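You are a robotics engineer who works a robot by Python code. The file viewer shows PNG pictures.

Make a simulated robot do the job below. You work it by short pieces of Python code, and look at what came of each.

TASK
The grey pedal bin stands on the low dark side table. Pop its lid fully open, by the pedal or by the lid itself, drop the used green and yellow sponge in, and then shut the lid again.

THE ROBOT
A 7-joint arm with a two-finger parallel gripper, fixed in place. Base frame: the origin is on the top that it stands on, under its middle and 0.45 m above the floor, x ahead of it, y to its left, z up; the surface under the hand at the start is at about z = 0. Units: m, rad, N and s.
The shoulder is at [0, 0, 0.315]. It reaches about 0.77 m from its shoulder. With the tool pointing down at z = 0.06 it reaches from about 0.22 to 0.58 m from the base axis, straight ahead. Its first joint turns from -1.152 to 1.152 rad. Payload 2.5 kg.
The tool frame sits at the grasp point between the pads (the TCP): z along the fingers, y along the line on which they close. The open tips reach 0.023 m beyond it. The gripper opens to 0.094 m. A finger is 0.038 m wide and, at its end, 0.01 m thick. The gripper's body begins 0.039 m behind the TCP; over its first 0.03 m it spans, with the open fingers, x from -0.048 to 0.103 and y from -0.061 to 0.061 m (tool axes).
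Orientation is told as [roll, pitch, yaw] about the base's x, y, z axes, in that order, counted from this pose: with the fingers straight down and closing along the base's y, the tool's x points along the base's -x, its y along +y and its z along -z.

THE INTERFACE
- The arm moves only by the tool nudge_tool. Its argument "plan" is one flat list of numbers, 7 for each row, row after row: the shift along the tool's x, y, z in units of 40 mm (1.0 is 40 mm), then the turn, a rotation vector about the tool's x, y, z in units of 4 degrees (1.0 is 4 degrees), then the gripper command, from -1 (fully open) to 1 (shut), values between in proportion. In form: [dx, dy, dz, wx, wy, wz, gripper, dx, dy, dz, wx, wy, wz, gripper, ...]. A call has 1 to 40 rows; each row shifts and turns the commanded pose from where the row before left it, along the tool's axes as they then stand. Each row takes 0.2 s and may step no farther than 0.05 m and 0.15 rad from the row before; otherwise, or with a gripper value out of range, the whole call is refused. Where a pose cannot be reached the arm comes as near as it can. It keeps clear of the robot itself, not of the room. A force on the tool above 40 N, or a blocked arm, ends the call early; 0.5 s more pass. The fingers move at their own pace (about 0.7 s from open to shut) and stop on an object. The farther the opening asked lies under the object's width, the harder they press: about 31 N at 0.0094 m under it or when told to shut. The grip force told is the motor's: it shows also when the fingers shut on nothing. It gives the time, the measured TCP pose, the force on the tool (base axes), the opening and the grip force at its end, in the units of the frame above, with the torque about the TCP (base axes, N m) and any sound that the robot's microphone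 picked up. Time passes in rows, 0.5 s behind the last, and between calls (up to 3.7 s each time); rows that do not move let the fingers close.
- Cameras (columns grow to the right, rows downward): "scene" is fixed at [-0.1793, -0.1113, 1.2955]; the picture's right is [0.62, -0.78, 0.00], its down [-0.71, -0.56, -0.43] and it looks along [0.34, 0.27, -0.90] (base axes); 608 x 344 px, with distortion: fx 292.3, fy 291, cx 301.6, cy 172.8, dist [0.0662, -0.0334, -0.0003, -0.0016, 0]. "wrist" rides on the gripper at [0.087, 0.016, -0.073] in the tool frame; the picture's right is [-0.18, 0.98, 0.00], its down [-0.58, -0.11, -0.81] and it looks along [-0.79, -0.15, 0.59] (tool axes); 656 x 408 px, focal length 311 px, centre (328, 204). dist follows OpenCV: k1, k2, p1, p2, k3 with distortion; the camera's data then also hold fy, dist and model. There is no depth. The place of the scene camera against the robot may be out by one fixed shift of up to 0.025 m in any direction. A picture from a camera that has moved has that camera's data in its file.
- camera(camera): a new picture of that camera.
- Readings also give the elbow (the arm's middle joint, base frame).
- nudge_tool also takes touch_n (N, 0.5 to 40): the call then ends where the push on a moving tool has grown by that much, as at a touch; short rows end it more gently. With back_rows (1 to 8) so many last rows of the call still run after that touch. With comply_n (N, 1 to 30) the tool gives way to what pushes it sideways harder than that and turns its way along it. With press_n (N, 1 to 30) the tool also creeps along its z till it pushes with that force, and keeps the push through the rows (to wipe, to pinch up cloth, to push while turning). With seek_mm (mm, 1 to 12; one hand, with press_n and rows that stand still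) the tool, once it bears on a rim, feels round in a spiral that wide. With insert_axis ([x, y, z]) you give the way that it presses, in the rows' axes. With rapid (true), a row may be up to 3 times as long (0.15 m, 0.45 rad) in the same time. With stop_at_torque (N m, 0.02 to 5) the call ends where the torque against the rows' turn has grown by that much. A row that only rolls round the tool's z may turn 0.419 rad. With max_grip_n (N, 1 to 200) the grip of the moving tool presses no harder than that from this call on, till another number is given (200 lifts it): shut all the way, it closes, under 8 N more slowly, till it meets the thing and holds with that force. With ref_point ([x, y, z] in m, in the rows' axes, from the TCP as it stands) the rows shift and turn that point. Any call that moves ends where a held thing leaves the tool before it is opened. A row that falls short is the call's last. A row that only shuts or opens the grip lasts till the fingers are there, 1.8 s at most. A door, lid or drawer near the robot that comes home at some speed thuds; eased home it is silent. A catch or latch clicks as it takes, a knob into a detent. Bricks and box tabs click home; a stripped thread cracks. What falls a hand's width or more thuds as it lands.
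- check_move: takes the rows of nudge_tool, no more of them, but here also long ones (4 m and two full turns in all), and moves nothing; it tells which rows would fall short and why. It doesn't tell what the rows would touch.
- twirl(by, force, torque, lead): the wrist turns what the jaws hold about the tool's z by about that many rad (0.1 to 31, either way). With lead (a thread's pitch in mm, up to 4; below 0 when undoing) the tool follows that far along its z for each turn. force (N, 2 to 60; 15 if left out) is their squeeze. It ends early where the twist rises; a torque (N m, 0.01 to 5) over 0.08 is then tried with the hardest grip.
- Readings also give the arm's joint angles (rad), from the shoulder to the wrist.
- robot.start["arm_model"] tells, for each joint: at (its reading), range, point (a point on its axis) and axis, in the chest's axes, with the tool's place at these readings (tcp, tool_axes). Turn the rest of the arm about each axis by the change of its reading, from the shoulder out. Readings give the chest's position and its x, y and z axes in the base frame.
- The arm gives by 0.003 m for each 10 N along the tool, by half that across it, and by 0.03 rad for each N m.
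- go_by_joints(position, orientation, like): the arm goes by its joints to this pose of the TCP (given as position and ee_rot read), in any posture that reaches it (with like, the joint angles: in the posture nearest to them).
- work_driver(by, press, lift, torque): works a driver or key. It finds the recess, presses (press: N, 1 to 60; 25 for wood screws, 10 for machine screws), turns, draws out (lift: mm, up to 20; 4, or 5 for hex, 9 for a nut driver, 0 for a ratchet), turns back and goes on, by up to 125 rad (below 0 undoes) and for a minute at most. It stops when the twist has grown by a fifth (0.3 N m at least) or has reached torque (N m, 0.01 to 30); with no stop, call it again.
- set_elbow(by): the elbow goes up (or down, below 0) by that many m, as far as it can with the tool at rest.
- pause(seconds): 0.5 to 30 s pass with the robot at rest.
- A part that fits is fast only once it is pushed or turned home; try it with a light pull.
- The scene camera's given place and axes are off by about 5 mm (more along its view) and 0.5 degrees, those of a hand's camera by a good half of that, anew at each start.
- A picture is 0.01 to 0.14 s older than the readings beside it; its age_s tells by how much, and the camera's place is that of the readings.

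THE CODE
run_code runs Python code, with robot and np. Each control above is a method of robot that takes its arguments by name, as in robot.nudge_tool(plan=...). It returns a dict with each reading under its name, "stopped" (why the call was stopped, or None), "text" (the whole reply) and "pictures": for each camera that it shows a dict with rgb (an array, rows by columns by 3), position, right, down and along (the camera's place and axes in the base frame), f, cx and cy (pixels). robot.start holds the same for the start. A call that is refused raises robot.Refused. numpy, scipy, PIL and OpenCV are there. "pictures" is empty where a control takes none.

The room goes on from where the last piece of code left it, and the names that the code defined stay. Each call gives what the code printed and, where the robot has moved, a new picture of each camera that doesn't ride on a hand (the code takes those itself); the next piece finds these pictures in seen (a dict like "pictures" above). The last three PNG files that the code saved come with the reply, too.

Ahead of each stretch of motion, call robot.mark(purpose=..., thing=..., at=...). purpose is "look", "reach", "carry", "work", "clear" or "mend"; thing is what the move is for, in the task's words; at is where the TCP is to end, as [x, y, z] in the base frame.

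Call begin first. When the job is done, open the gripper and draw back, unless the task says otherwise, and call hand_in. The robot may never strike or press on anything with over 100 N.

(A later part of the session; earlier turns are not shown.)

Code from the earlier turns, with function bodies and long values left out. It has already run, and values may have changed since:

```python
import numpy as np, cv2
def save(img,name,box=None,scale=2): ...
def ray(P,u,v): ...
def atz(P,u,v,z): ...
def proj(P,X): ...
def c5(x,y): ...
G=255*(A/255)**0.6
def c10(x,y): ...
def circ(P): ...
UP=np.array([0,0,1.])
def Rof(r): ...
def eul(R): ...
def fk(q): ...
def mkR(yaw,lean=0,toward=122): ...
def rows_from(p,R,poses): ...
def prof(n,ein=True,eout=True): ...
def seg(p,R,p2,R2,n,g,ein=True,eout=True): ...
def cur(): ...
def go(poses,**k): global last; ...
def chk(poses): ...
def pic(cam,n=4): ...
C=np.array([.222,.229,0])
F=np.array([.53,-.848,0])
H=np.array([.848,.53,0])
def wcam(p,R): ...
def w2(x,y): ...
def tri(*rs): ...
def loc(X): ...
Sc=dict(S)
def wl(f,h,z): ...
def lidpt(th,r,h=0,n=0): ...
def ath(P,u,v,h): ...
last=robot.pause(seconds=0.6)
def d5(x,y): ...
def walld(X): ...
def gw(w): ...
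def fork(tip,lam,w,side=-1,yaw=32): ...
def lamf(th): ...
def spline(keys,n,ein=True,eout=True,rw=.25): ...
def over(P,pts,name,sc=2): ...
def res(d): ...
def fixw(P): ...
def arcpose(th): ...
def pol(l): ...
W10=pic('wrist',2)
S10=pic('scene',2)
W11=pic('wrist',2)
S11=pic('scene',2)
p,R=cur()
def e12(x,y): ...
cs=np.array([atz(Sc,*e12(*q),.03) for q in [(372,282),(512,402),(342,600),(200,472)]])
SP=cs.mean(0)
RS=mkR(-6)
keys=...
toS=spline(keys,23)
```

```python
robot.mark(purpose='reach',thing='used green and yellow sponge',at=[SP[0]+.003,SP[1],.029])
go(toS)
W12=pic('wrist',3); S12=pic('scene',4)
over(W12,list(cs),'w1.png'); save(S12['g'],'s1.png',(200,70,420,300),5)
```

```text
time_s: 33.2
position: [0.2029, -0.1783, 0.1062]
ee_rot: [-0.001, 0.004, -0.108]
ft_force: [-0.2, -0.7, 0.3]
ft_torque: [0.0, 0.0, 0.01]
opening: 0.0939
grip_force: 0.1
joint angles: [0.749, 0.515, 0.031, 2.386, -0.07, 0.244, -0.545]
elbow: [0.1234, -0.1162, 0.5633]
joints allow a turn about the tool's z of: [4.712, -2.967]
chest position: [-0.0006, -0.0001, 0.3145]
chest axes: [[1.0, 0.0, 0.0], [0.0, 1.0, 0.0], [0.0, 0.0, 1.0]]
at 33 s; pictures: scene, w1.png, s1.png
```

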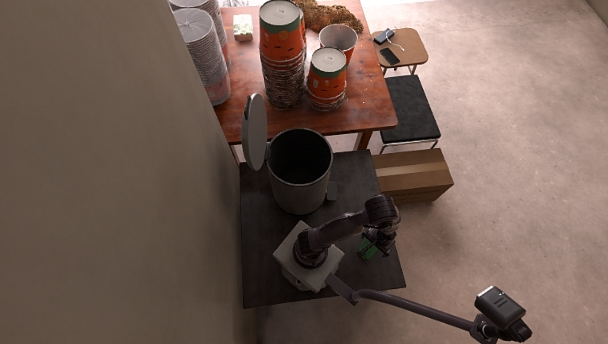

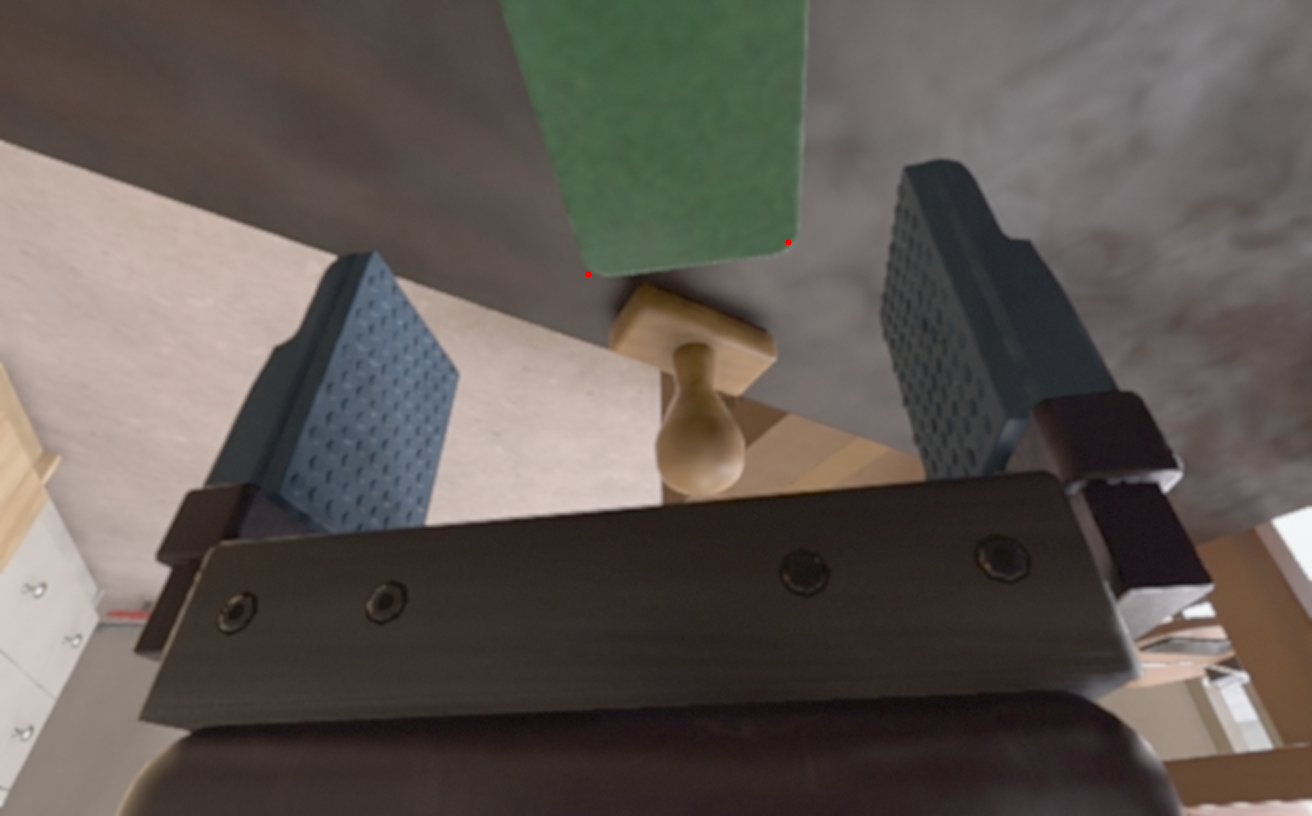

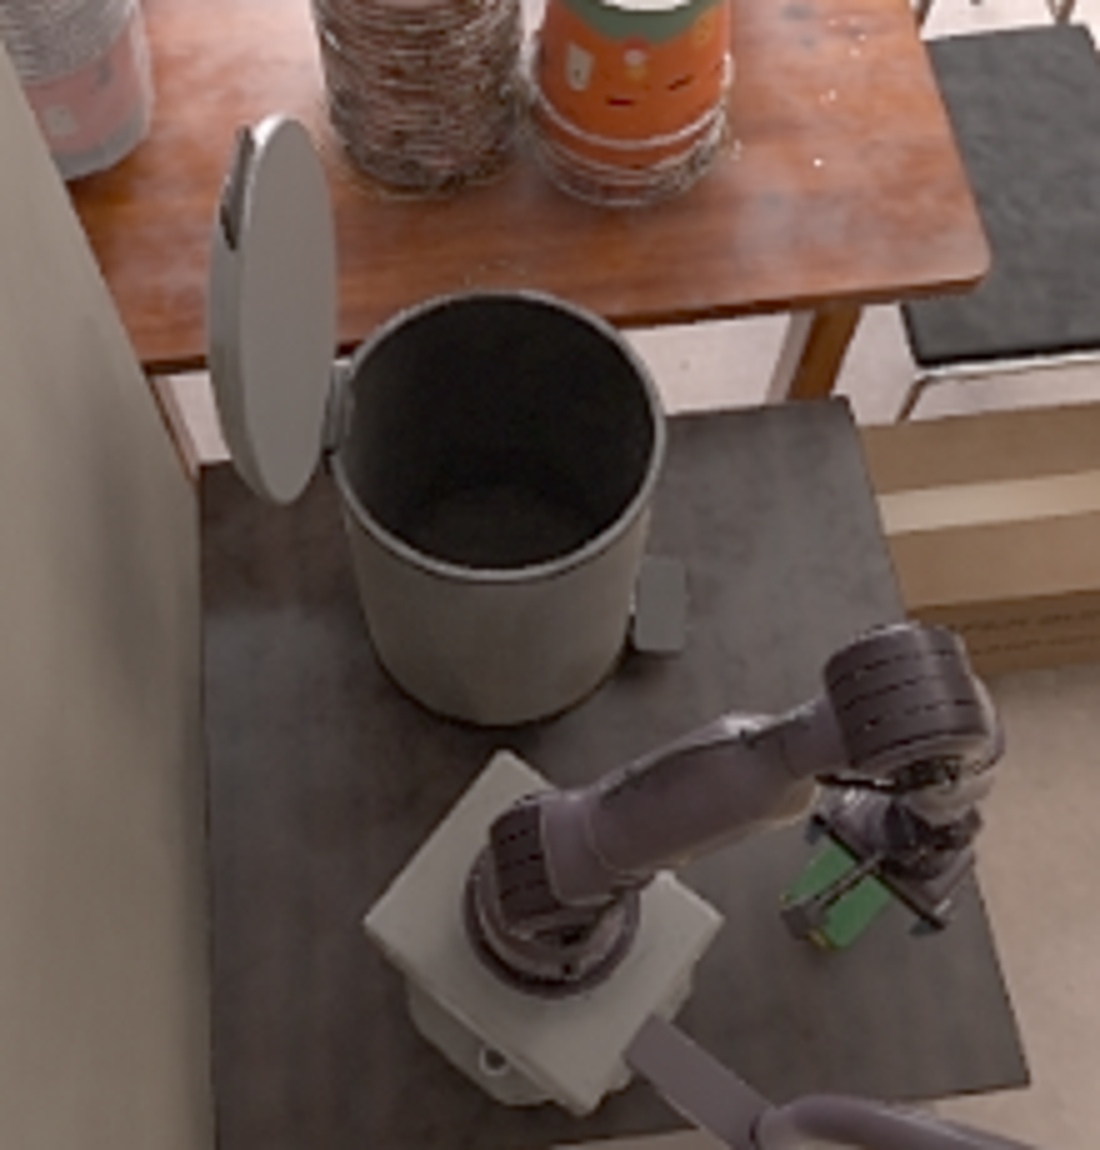

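```python
e=[atz(fixw(W12),*w2(*q),.03) for q in [(500,2),(586,255),(810,2),(800,225)]]; print(e)
yc=np.mean([np.interp(.197,[e[i][0],e[i+1][0]],[e[i][1],e[i+1][1]]) for i in (0,2)]); print(yc)
assert abs(yc+.174)<.006
GP=np.array([.197,yc,.030])
go(seg(*cur(),GP,RS,5,-1)+[(GP,RS,1)],max_grip_n=10)
W13=pic('wrist',1); save(W13['g'],'w1.png',None,1.5)
```

```text
[array([ 0.1626, -0.1989,  0.03  ]), array([ 0.2316, -0.2069,  0.03  ]), array([ 0.1817, -0.1352,  0.03  ]), array([ 0.2392, -0.1436,  0.03  ])]
-0.1701646396155317
time_s: 38.1
position: [0.1969, -0.1686, 0.0317]
ee_rot: [0.001, -0.005, -0.1]
ft_force: [-0.3, 0.5, -0.4]
ft_torque: [-0.02, 0.0, -0.01]
opening: 0.054
grip_force: 6.5
joint angles: [0.719, 0.805, 0.003, 2.349, -0.084, -0.017, -0.532]
elbow: [0.1779, -0.1554, 0.503]
joints allow a turn about the tool's z of: [5.236, -4.014]
chest position: [-0.0006, -0.0001, 0.3145]
chest axes: [[1.0, 0.0, 0.0], [0.0, 1.0, 0.0], [0.0, 0.0, 1.0]]
at 38 s; pictures: scene, w1.png
```

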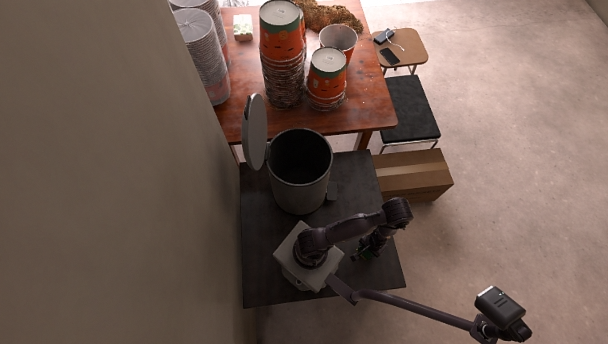

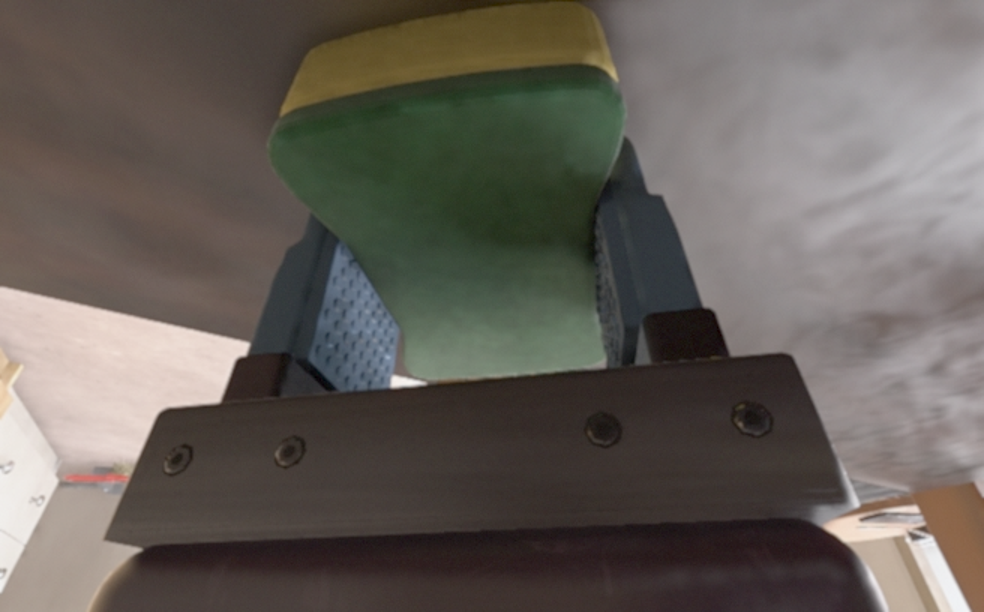

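```python
DP=wl(.01,0,.365); RD=mkR(32,10)
keys=[(*cur(),1),(np.array([.203,-.169,.13]),RS,1),(np.array([.265,-.11,.32]),mkR(3,2),1),(np.array([.285,.03,.425]),mkR(18,6),1),(np.array([.245,.18,.42]),mkR(30,10),1),(DP,RD,1)]
toB=spline(keys,20)
t=robot.check_move(plan=rows_from(*cur(),toB))['text']; print(t); assert 'every row' in t
robot.mark(purpose='carry',thing='used green and yellow sponge',at=DP.tolist())
go(toB)
W14=pic('wrist',2); S14=pic('scene',2)
save(W14['g'],'w1.png',None,1.5); save(S14['g'],'s1.png',(200,70,420,300),5)
```

```text
every row is in reach
time_s: 42.7
position: [0.2278, 0.2201, 0.3654]
ee_rot: [0.174, 0.003, 0.556]
ft_force: [-0.2, 1.6, 0.2]
ft_torque: [-0.01, -0.01, -0.01]
opening: 0.0475
grip_force: 7.9
joint angles: [0.084, -0.024, 0.745, 1.95, 0.204, 1.201, 0.031]
elbow: [0.0116, 0.0158, 0.6141]
joints allow a turn about the tool's z of: [2.967, -2.967]
chest position: [-0.0006, -0.0001, 0.3145]
chest axes: [[1.0, 0.0, 0.0], [0.0, 1.0, 0.0], [0.0, 0.0, 1.0]]
at 43 s; pictures: scene, w1.png, s1.png
```

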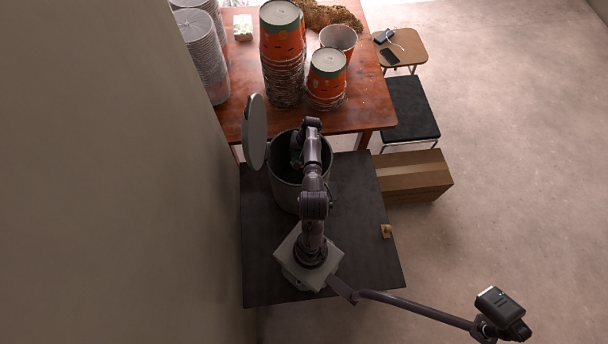

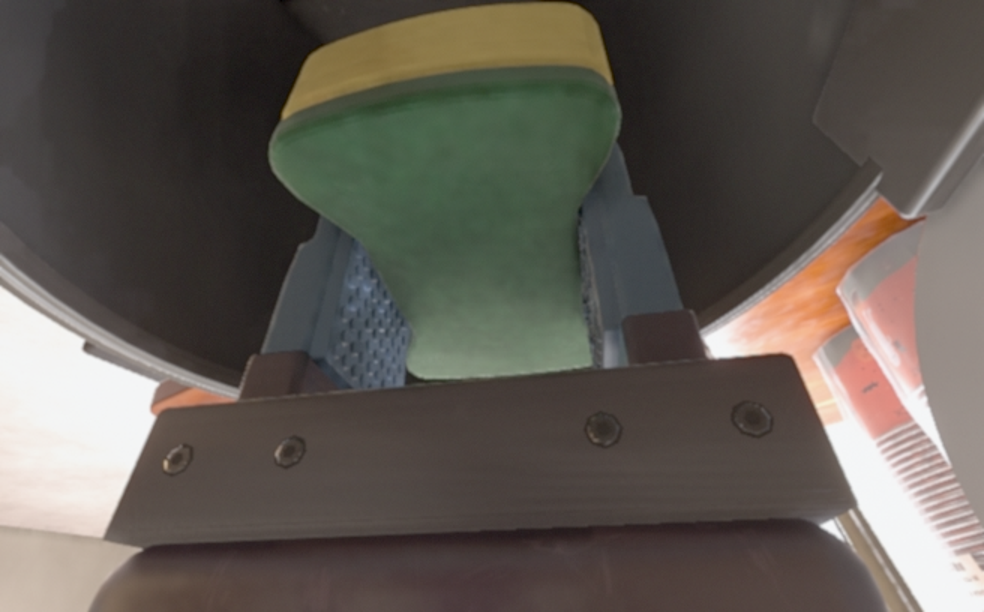

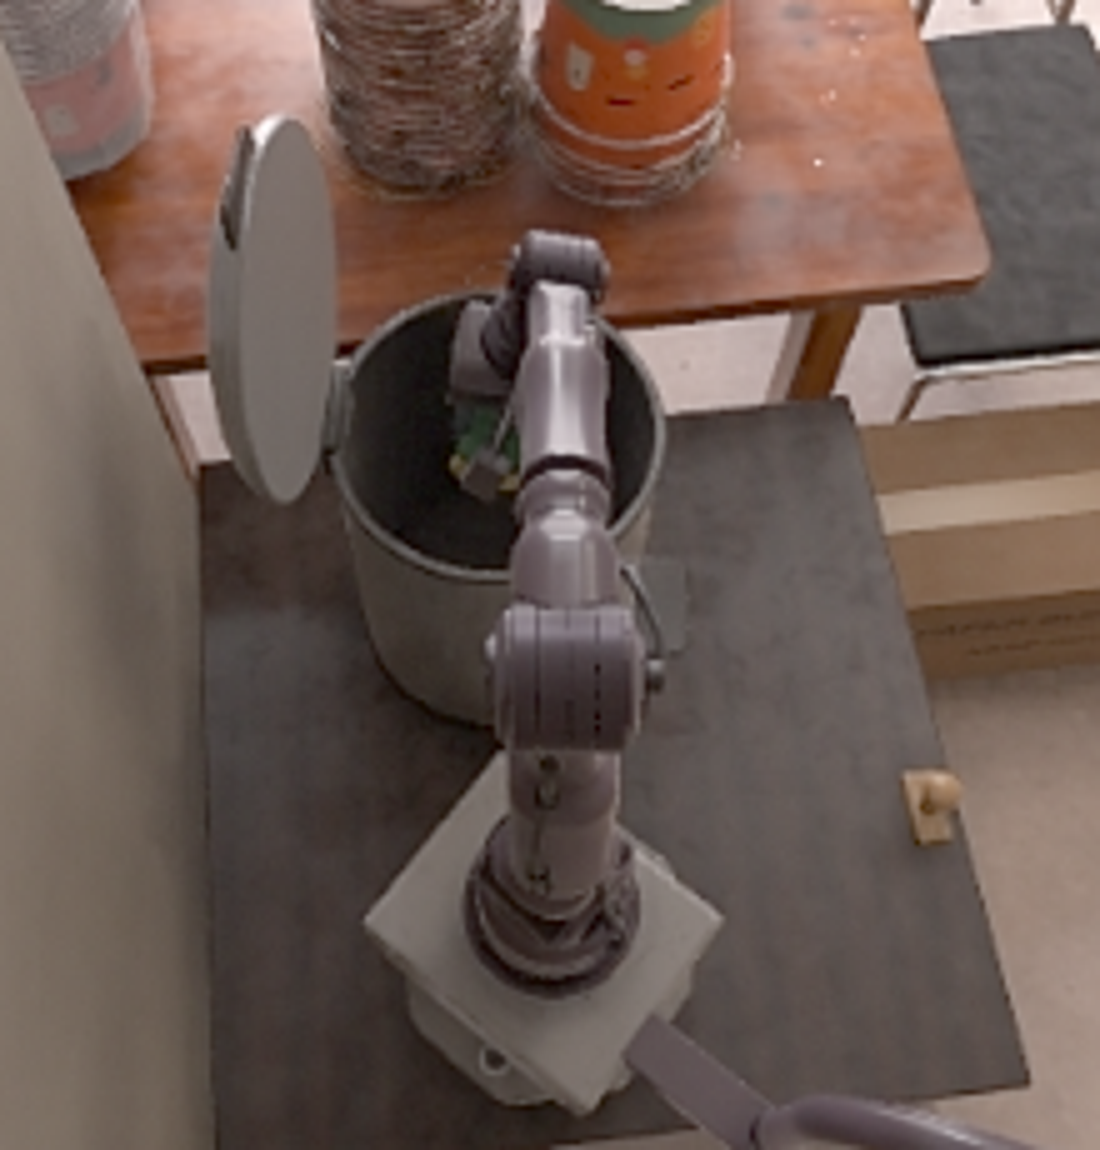

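```python
robot.mark(purpose='clear',thing='used green and yellow sponge',at=DP.tolist())
go([(*cur(),-1)])
W15=pic('wrist',3); S15=pic('scene',3)
save(W15['g'],'w1.png',None,1.5); save(S15['g'],'s1.png',(200,70,420,300),5)
def closepose(th):
    lam=float(np.interp(th,[0,75,90],[60,27,25])); w=float(np.interp(th,[20,60],[.06,.045]))
    al=np.radians(90-(th+4.5)-lam)
    r=float(np.interp(th,[0,60,80],[.2635,.2575,.260]))+(w+.004)*np.sin(min(al,0))
    return fork(lidpt(th,r),lam,w)
def show(qs):
    for q in qs:
        w=(1-q[2])*.047+.004
        a,b=loc(q[0]+q[1]@[0,-w/2,.023]),loc(q[0]+q[1]@[0,w/2,.023])
        print('low',a[[0,2]],pol(a),'up',b[[0,2]],pol(b),'body',loc(q[0]+q[1]@[0,.061,-.039])[[0,2]])
Q0=closepose(87.5); print(loc(Q0[0])); g45=gw(.045)
keys=[(*cur(),-1),(wl(-.015,0,.50),mkR(32,17),gw(.07)),(wl(-.055,0,.622),mkR(32,24),g45),(wl(-.095,0,.648),Q0[1],g45),(wl(-.122,0,.642),Q0[1],g45)]
toL=spline(keys,12)+[(.5*(keys[-1][0]+Q0[0])-.002*F,Q0[1],g45),Q0]
show(toL); print()
ths=[86,83,79,74.5,70,65,60,54.5,49,43.5,38,32.5,27,22,17,12.5,9,6,4,2.5,1,-.3,-1.6,-2.8,-3.8]
cl=[closepose(t) for t in ths]; show(cl)
chk(toL+cl)
```

```text
time_s: 43.5
position: [0.228, 0.22, 0.3654]
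ee_rot: [0.174, 0.003, 0.554]
ft_force: [0.8, 0.0, 0.7]
mean force: [0.32, 0.07, 0.14]
ft_torque: [-0.01, 0.02, 0.01]
opening: 0.0938
grip_force: 0.0
joint angles: [0.084, -0.024, 0.744, 1.95, 0.206, 1.201, 0.031]
elbow: [0.0116, 0.0158, 0.6141]
joints allow a turn about the tool's z of: [2.967, -2.967]
chest position: [-0.0006, -0.0001, 0.3145]
chest axes: [[1.0, 0.0, 0.0], [0.0, 1.0, 0.0], [0.0, 0.0, 1.0]]
heard: thud
[-0.1301  0.      0.6157]
low [0.0515 0.3485] (0.2, 0.1815) up [-0.0423  0.3662] (11.7, 0.0896) body [-0.0438  0.4296]
low [0.044  0.3753] (8.9, 0.1762) up [-0.0446  0.3944] (28.5, 0.0972) body [-0.0469  0.4583]
low [0.0344 0.4068] (19.7, 0.1746) up [-0.0481  0.4271] (44.0, 0.1138) body [-0.0513  0.4917]
low [0.0239 0.4382] (30.4, 0.1784) up [-0.0525  0.4594] (55.2, 0.1357) body [-0.0566  0.5248]
low [0.0128 0.4696] (40.4, 0.1875) up [-0.0575  0.4913] (63.2, 0.1606) body [-0.0624  0.5577]
low [0.0011 0.5029] (49.8, 0.2029) up [-0.0625  0.5246] (69.1, 0.1891) body [-0.0683  0.5922]
low [-0.0115  0.5368] (57.9, 0.2229) up [-0.0685  0.5583] (73.7, 0.2191) body [-0.0752  0.6271]
low [-0.0263  0.5682] (64.8, 0.2434) up [-0.0767  0.5891] (77.5, 0.2469) body [-0.0842  0.6592]
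low [-0.0442  0.5937] (70.7, 0.2603) up [-0.0889  0.6137] (81.2, 0.2689) body [-0.0969  0.6852]
low [-0.0719  0.6145] (77.7, 0.2727) up [-0.1163  0.6352] (87.3, 0.2875) body [-0.1231  0.7068]
low [-0.0966  0.6153] (82.9, 0.2693) up [-0.1409  0.6362] (92.2, 0.2884) body [-0.1474  0.7079]
low [-0.1097  0.6107] (85.6, 0.2635) up [-0.154   0.6317] (94.8, 0.2847) body [-0.1604  0.7034]
low [-0.1158  0.5976] (86.7, 0.25) up [-0.1601  0.6185] (96.3, 0.2722) body [-0.1665  0.6902]
low [-0.1178  0.5844] (87.1, 0.2367) up [-0.1621  0.6054] (97.1, 0.2594) body [-0.1686  0.677 ]

low [-0.1116  0.5851] (85.6, 0.2378) up [-0.1558  0.6062] (95.7, 0.2595) body [-0.162   0.6778]
low [-0.0989  0.5858] (82.5, 0.2399) up [-0.143   0.6073] (92.9, 0.2596) body [-0.1487  0.679 ]
low [-0.0818  0.5858] (78.5, 0.2426) up [-0.1257  0.6076] (89.0, 0.2597) body [-0.1307  0.6794]
low [-0.0626  0.5838] (74.0, 0.2452) up [-0.1062  0.6062] (84.7, 0.2593) body [-0.1103  0.678 ]
low [-0.0437  0.5793] (69.5, 0.2468) up [-0.0865  0.6032] (80.3, 0.2589) body [-0.0881  0.6751]
low [-0.0231  0.5725] (64.5, 0.2486) up [-0.0649  0.598 ] (75.4, 0.2584) body [-0.0638  0.67  ]
low [-0.003   0.5639] (59.5, 0.2505) up [-0.0438  0.591 ] (70.5, 0.2578) body [-0.0399  0.6629]
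low [0.0189 0.5533] (54.0, 0.2536) up [-0.0224  0.5833] (65.4, 0.2587) body [-0.0147  0.6543]
low [0.04   0.5406] (48.6, 0.2569) up [-0.0016  0.5736] (60.3, 0.2596) body [0.01   0.6436]
low [0.0595 0.5251] (43.1, 0.2594) up [0.0178 0.5612] (55.3, 0.2594) body [0.0331 0.6299]
low [0.0761 0.5065] (37.6, 0.26) up [0.0344 0.5458] (50.3, 0.2572) body [0.0534 0.6131]
low [0.0909 0.4864] (32.1, 0.2607) up [0.0495 0.5289] (45.2, 0.2548) body [0.0719 0.5946]
low [0.1037 0.4649] (26.6, 0.2613) up [0.0627 0.5106] (40.2, 0.2522) body [0.0887 0.5746]
low [0.1136 0.4443] (21.6, 0.2619) up [0.0732 0.493 ] (35.5, 0.2496) body [0.1021 0.5552]
low [0.1216 0.423 ] (16.6, 0.2625) up [0.0826 0.4737] (30.6, 0.247) body [0.1142 0.5345]
low [0.1272 0.4031] (12.1, 0.263) up [0.09   0.4552] (26.0, 0.2448) body [0.1237 0.5148]
low [0.1305 0.3874] (8.6, 0.2635) up [0.0947 0.4405] (22.4, 0.243) body [0.13   0.4992]
low [0.1325 0.3738] (5.6, 0.2638) up [0.098  0.4277] (19.3, 0.2415) body [0.1346 0.4855]
low [0.1335 0.3647] (3.6, 0.264) up [0.0998 0.4191] (17.2, 0.2406) body [0.1373 0.4764]
low [0.134  0.3578] (2.1, 0.2642) up [0.101  0.4126] (15.6, 0.2398) body [0.1391 0.4694]
low [0.1344 0.3509] (0.6, 0.2644) up [0.1019 0.4061] (14.1, 0.2391) body [0.1407 0.4625]
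low [0.1345 0.3449] (-0.7, 0.2645) up [0.1025 0.4003] (12.7, 0.2383) body [0.1417 0.4564]
low [0.1344 0.3389] (-2.0, 0.2646) up [0.1024 0.3943] (11.3, 0.237) body [0.1416 0.4505]
low [0.1342 0.3334] (-3.2, 0.2646) up [0.1022 0.3888] (10.0, 0.2357) body [0.1414 0.4449]
low [0.1339 0.3288] (-4.2, 0.2646) up [0.1019 0.3842] (8.9, 0.2347) body [0.1411 0.4403]
every row is in reach
at 44 s; pictures: scene, w1.png, s1.png
```

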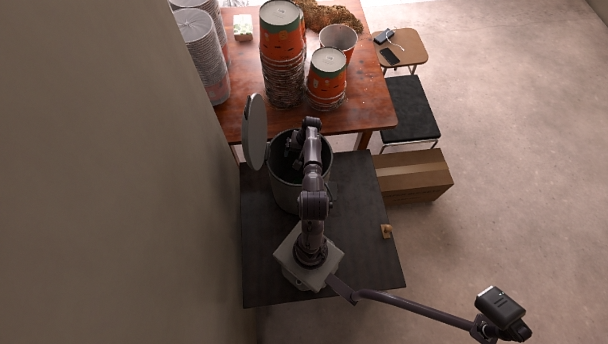

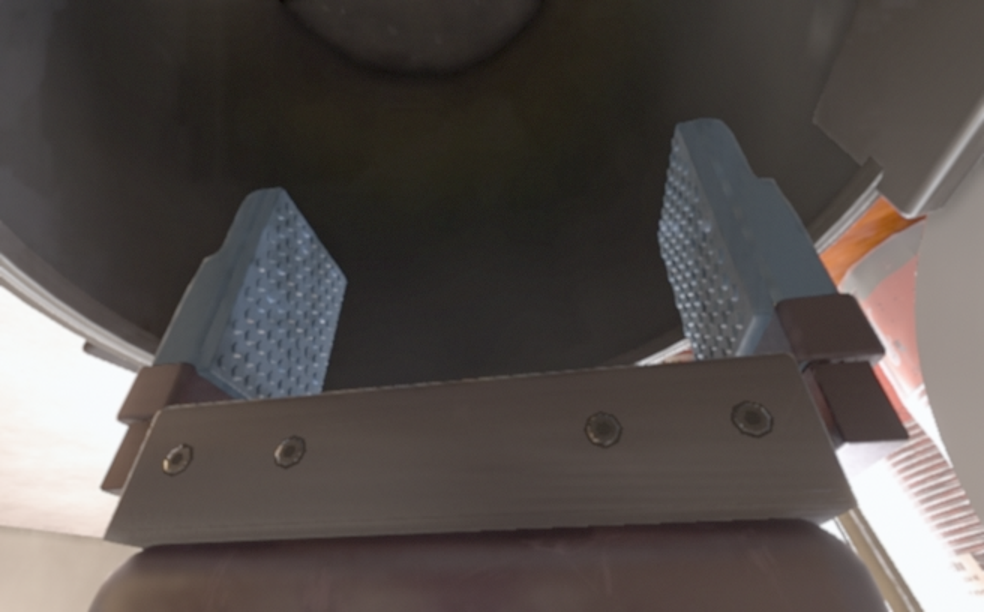

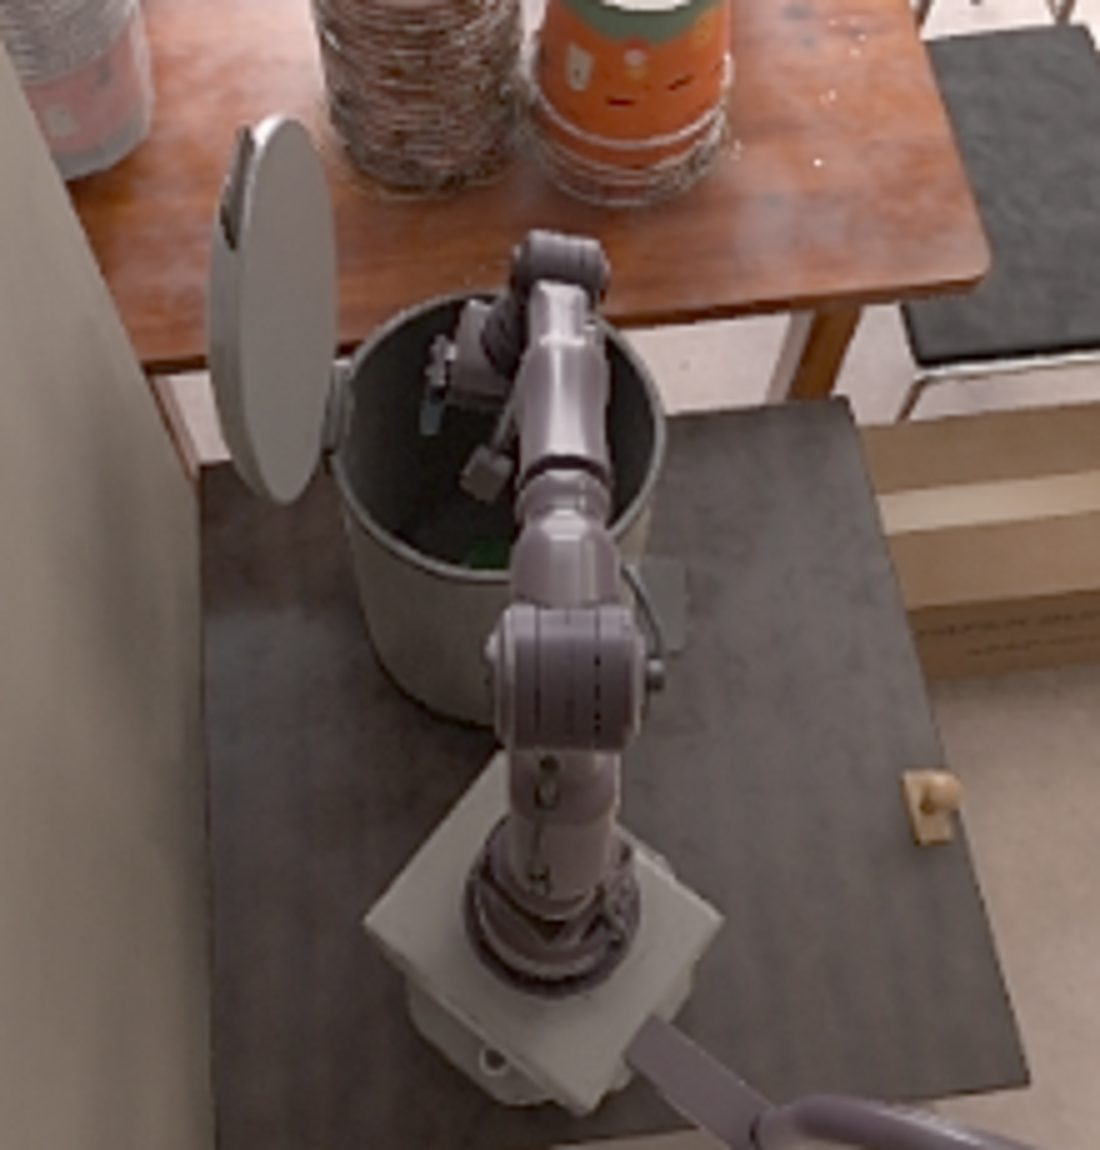

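```python
toL[-1]=(Q0[0]+.002*UP,Q0[1],Q0[2])
robot.mark(purpose='reach',thing='lid of the grey pedal bin (its front tab)',at=toL[-1][0].tolist())
go(toL)
show([(*cur(),gw(last['opening']))])
W16=pic('wrist',3); S16=pic('scene',3)
over(fixw(W16),[wl(-.142,.037,.619),wl(-.142,-.037,.619)],'w1.png'); save(S16['g'],'s1.png',(200,50,420,280),5)
```

```text
time_s: 46.9
position: [0.1503, 0.3377, 0.6177]
ee_rot: [0.443, 0.0, 0.559]
ft_force: [-0.3, 0.4, 0.7]
ft_torque: [0.0, 0.0, 0.01]
opening: 0.0488
grip_force: 0.4
joint angles: [-0.342, 0.271, 0.955, 0.876, 0.12, 1.813, 0.733]
elbow: [0.0813, 0.0526, 0.6005]
joints allow a turn about the tool's z of: [2.269, -4.189]
chest position: [-0.0006, -0.0001, 0.3145]
chest axes: [[1.0, 0.0, 0.0], [0.0, 1.0, 0.0], [0.0, 0.0, 1.0]]
low [-0.1162  0.5856] (86.7, 0.238) up [-0.1639  0.6082] (97.4, 0.2624) body [-0.1686  0.6791]
at 47 s; pictures: scene, w1.png, s1.png
```

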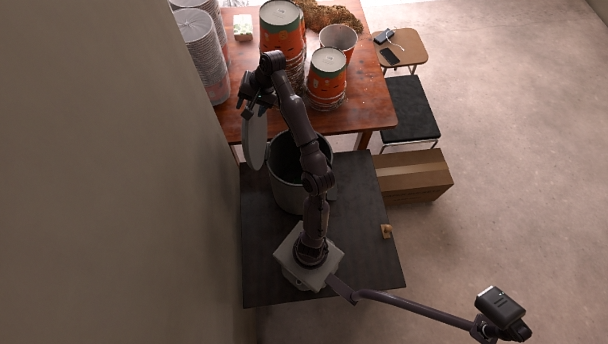

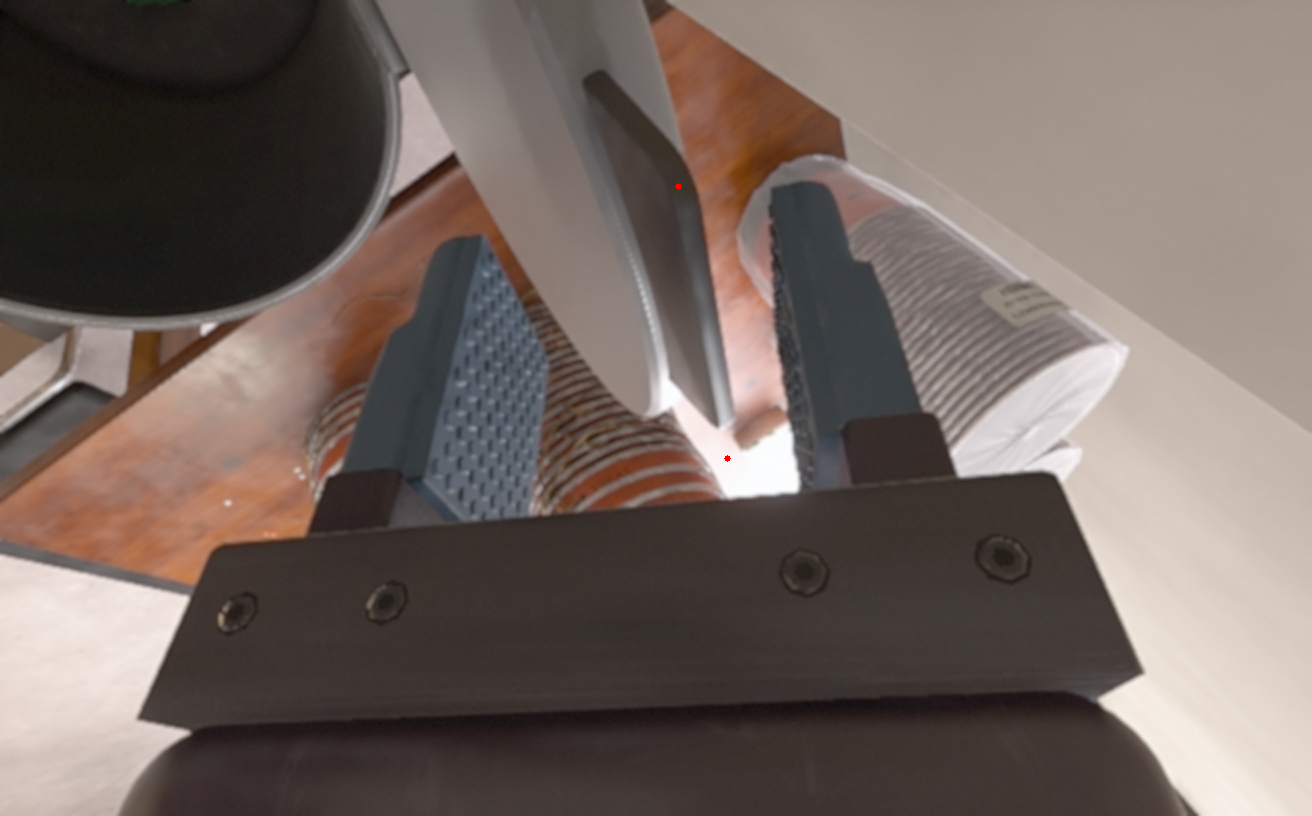

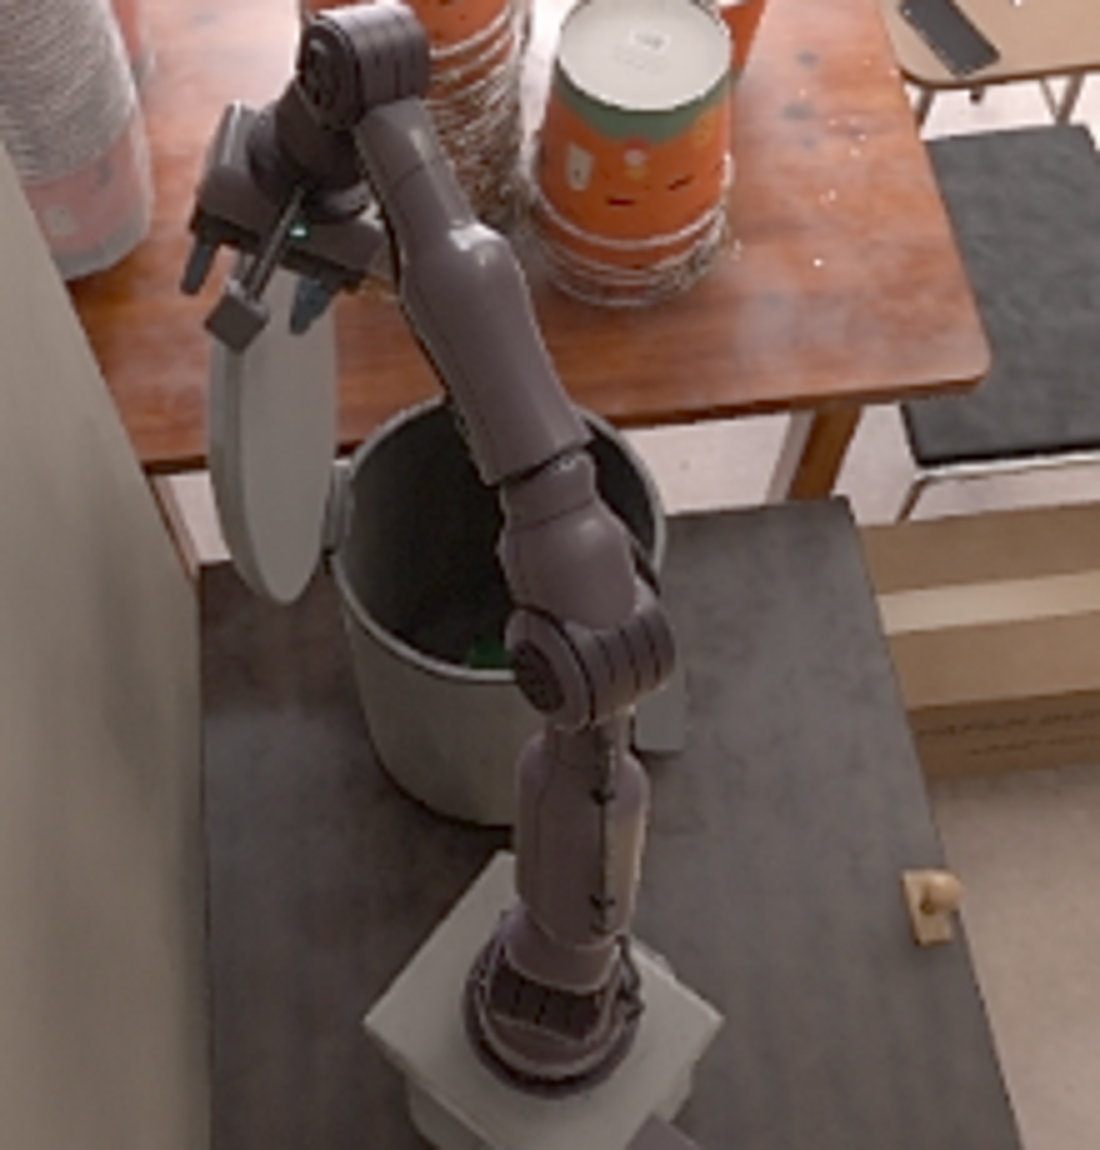

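```python
for n,a,b,c in [('far',(613,398),(588,407),(718,429)),('root front',(399,84),(362,95),(583,82)),('root back',(414,72),(379,83),(603,69)),('far root',(553,372),(527,380),(668,377))]:
    X,e=tri(ray(fixw(W10),*w2(*a)),ray(fixw(W11),*w2(*b)),ray(fixw(W16),*w2(*c))); print(n,loc(X),pol(loc(X)),e)
def atf(P,u,v,f):
    o,d=ray(P,u,v); t=(f-(o-C)@F)/(d@F); return loc(o+t*d)
# tip edge as a line: planes from each view
def plane(P,a,b):
    o,d1=ray(fixw(P),*w2(*a)); _,d2=ray(fixw(P),*w2(*b)); n=np.cross(d1,d2); n/=np.linalg.norm(n); return n,n@o
pl=[plane(W10,(533,175),(617,385)),plane(W11,(497,187),(591,393)),plane(W16,(687,200),(726,418))]
X=np.linalg.lstsq(np.array([q[0] for q in pl]+[H]),np.array([q[1] for q in pl]+[H@C]),rcond=None)[0]; print('edge mid',loc(X),pol(loc(X)))
print('scene',[ath(Sc,*d5(*a),h) for a,h in [((243,126),.037),((224,212),-.037)]])
```

```text
far [-0.1417  0.027   0.6163] (92.5, 0.2685) [0.0014, 0.0007, 0.0007]
root front [-0.14   -0.0421  0.5894] (92.4, 0.2416) [0.0012, 0.0007, 0.0005]
root back [-0.1449 -0.0409  0.5856] (93.6, 0.2381) [0.0012, 0.0007, 0.0005]
far root [-0.1398  0.0313  0.5933] (92.3, 0.2455) [0.001, 0.0006, 0.0003]
edge mid [-0.149  -0.      0.6046] (94.2, 0.2573)
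scene [array([-0.1536,  0.037 ,  0.609 ]), array([-0.148 , -0.037 ,  0.6237])]
at 47 s; pictures: none, as the robot has not moved
```

```python
def closepose(th):
    lam=float(np.interp(th,[0,75,90],[60,27,25])); w=float(np.interp(th,[20,60],[.06,.045]))
    al=np.radians(90-(th+4.5)-lam)
    r=float(np.interp(th,[0,60,80],[.2625,.2555,.2565]))+(w+.004)*np.sin(min(al,0))
    return fork(lidpt(th,r),lam,w)
cl=[closepose(t) for t in ths]
robot.mark(purpose='work',thing='lid of the grey pedal bin',at=cl[-1][0].tolist())
go(cl)
show([(*cur(),gw(last['opening']))])
W17=pic('wrist',3); S17=pic('scene',3)
over(W17,[wl(.147,.038,.3515),wl(.147,-.037,.3515),wl(.1245,-.039,.3515)],'w1.png'); save(S17['g'],'s1.png',(200,70,420,300),5)
```

```text
time_s: 52.3
position: [0.2964, 0.1155, 0.3684]
ee_rot: [1.044, -0.006, 0.562]
ft_force: [-1.1, 1.1, -0.4]
ft_torque: [0.0, 0.04, 0.02]
opening: 0.059
grip_force: 0.1
joint angles: [0.469, 0.316, 0.522, 1.871, 0.721, 1.602, -0.703]
elbow: [0.1086, -0.04, 0.593]
joints allow a turn about the tool's z of: [3.84, -4.014]
chest position: [-0.0006, -0.0001, 0.3145]
chest axes: [[1.0, 0.0, 0.0], [0.0, 1.0, 0.0], [0.0, 0.0, 1.0]]
heard: thud
low [0.1316 0.3296] (-4.0, 0.2623) up [0.1    0.3841] (8.9, 0.2328) body [0.1387 0.4407]
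at 52 s; pictures: scene, w1.png, s1.png
```

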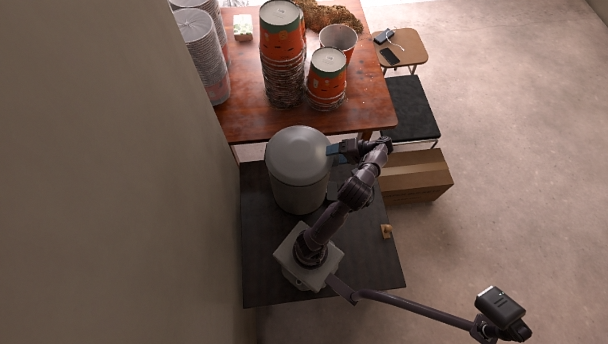

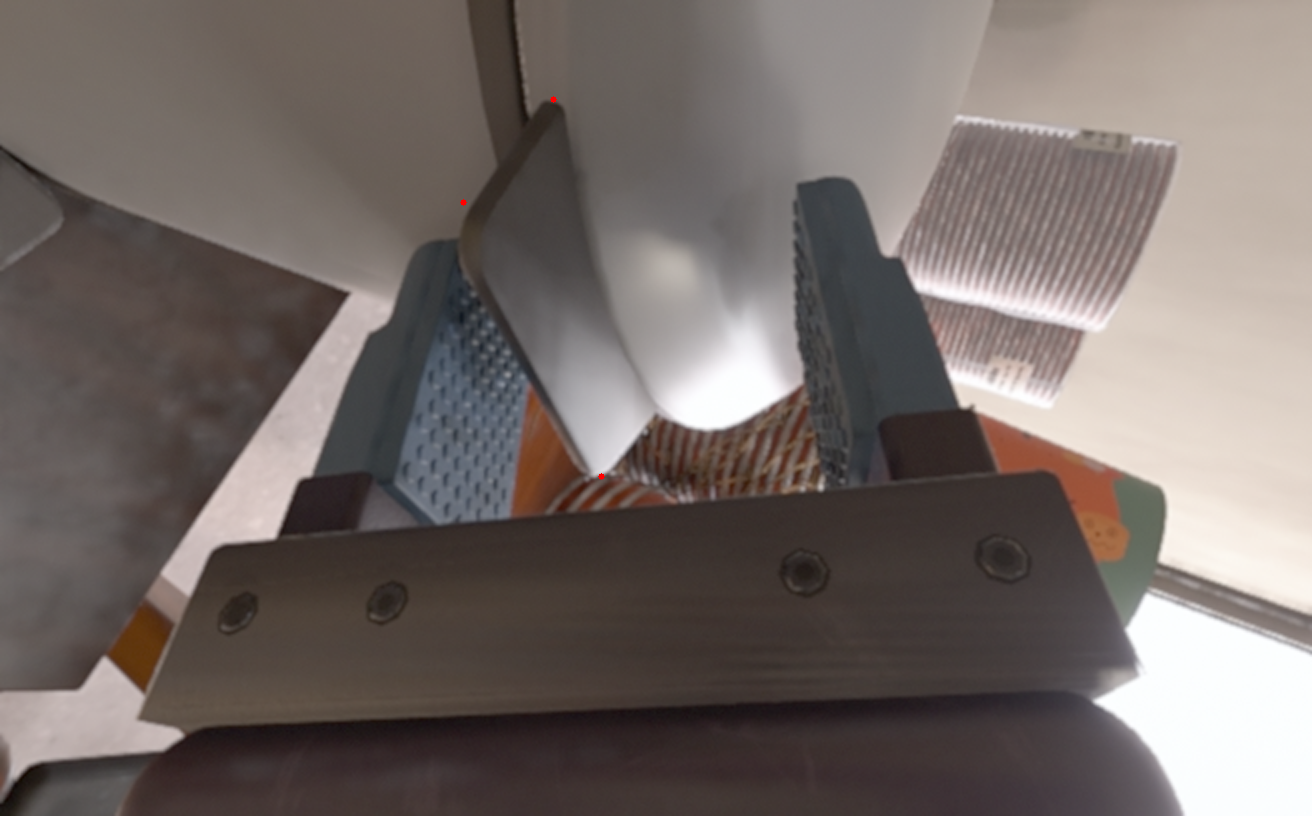

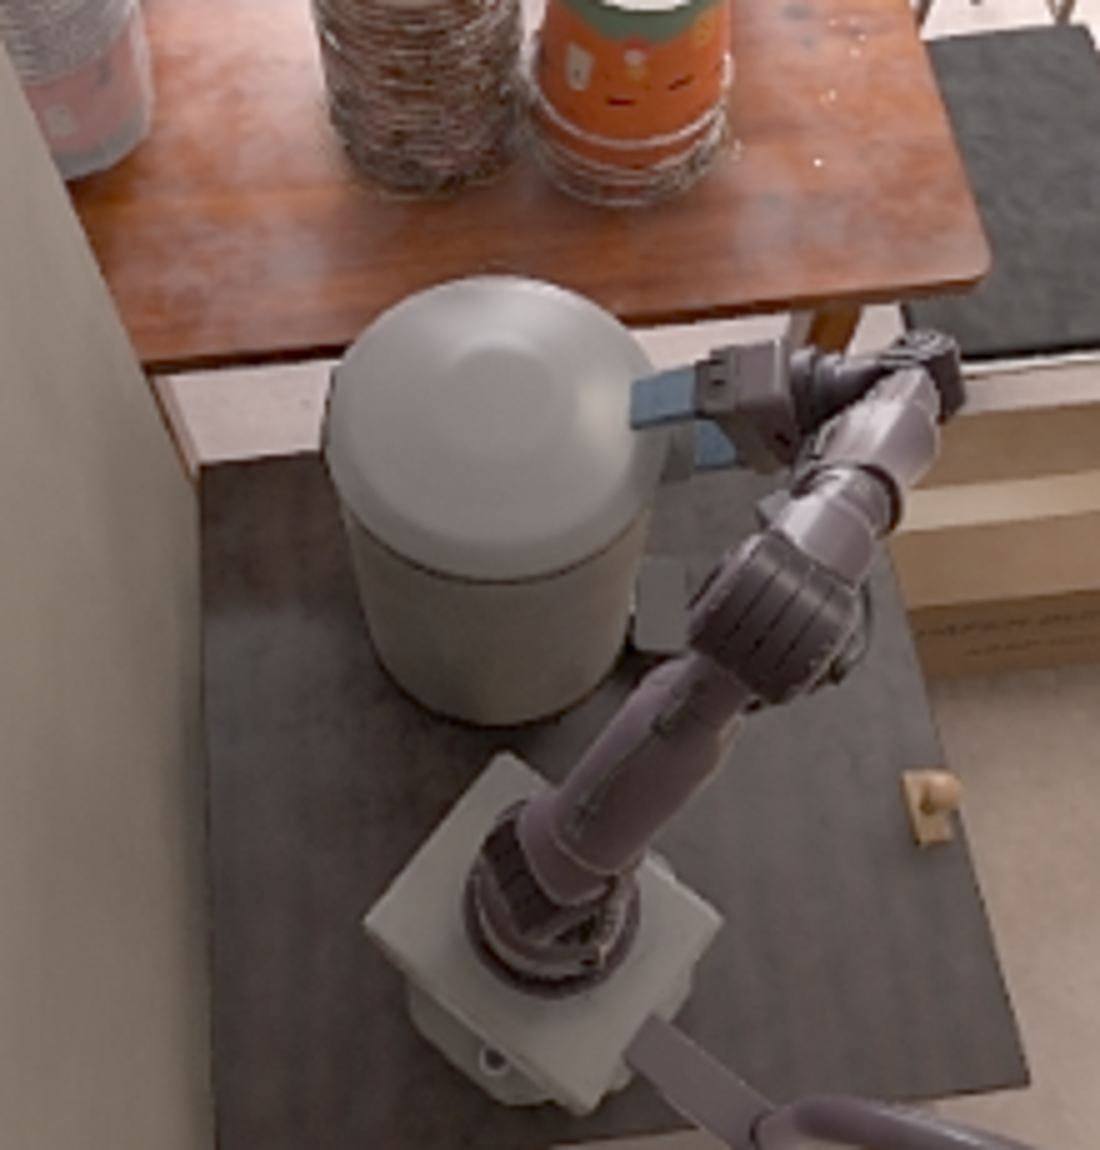

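```python
p,R=cur(); E=p+.125*F+.045*UP
robot.mark(purpose='clear',thing='lid of the grey pedal bin',at=E.tolist())
go([(p+.012*F,R,gw(.06)),(p+.034*F,R,gw(.07)),(p+.062*F+.005*UP,R,-1),(p+.09*F+.018*UP,R,-1),(p+.113*F+.035*UP,R,-1),(E,R,-1)])
S18=pic('scene',6)
save(np.concatenate([G[90:320,220:440],S18['g'][90:320,220:440]],1),'s1.png',None,3.5)
```

```text
time_s: 53.9
position: [0.3632, 0.008, 0.4122]
ee_rot: [1.048, -0.002, 0.561]
ft_force: [-0.1, -0.8, 0.0]
ft_torque: [0.0, 0.0, -0.02]
opening: 0.0941
grip_force: 0.0
joint angles: [0.557, 0.522, 0.433, 1.401, 0.597, 1.941, -0.642]
elbow: [0.151, -0.0837, 0.5631]
joints allow a turn about the tool's z of: [3.665, -3.665]
chest position: [-0.0006, -0.0001, 0.3145]
chest axes: [[1.0, 0.0, 0.0], [0.0, 1.0, 0.0], [0.0, 0.0, 1.0]]
at 54 s; pictures: scene, s1.png
```

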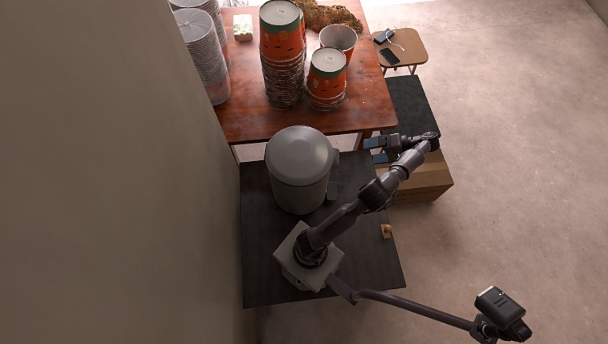

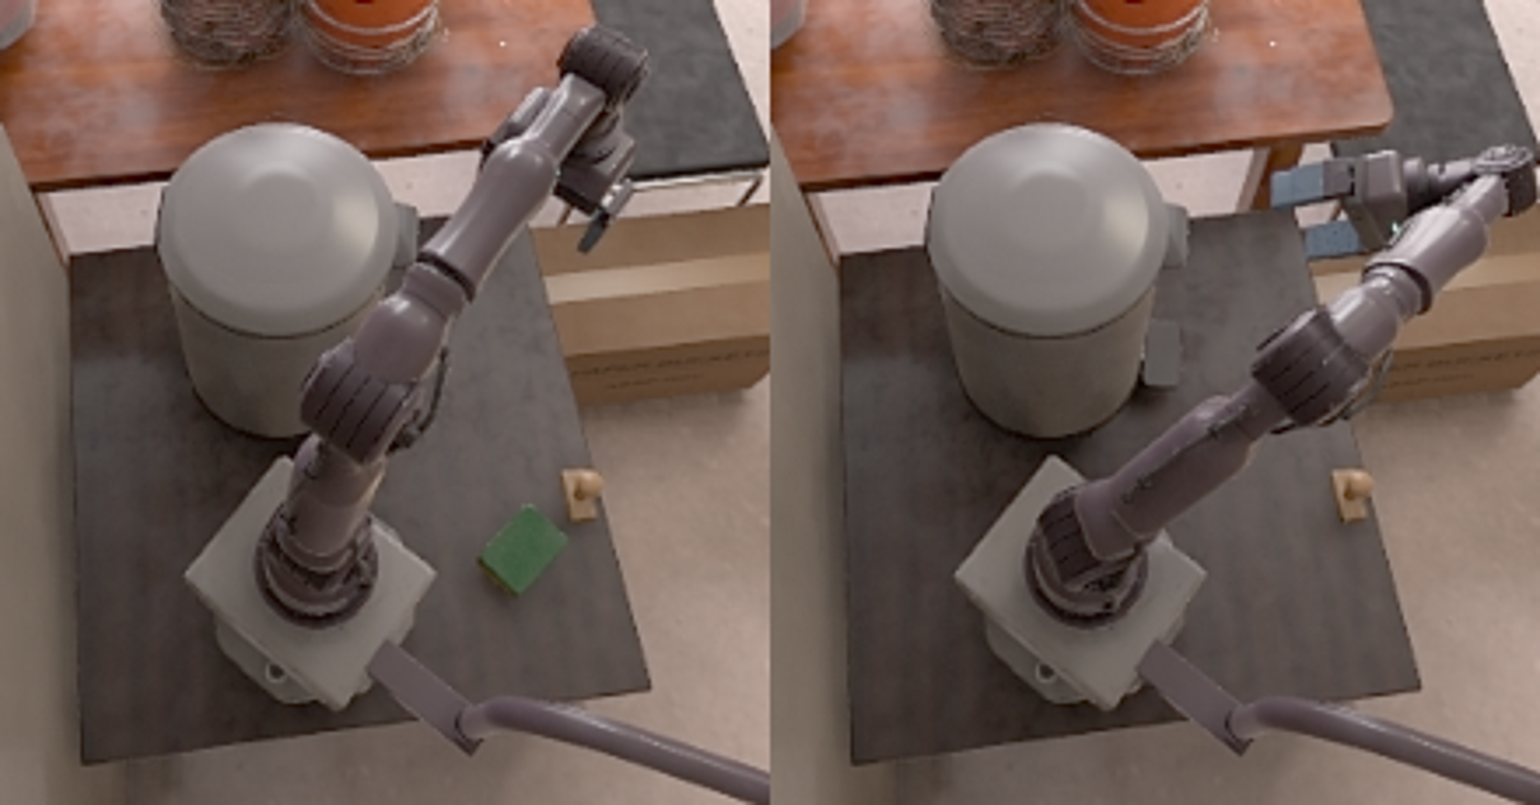

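Request:
hand_in()

```text
Handed in.
```

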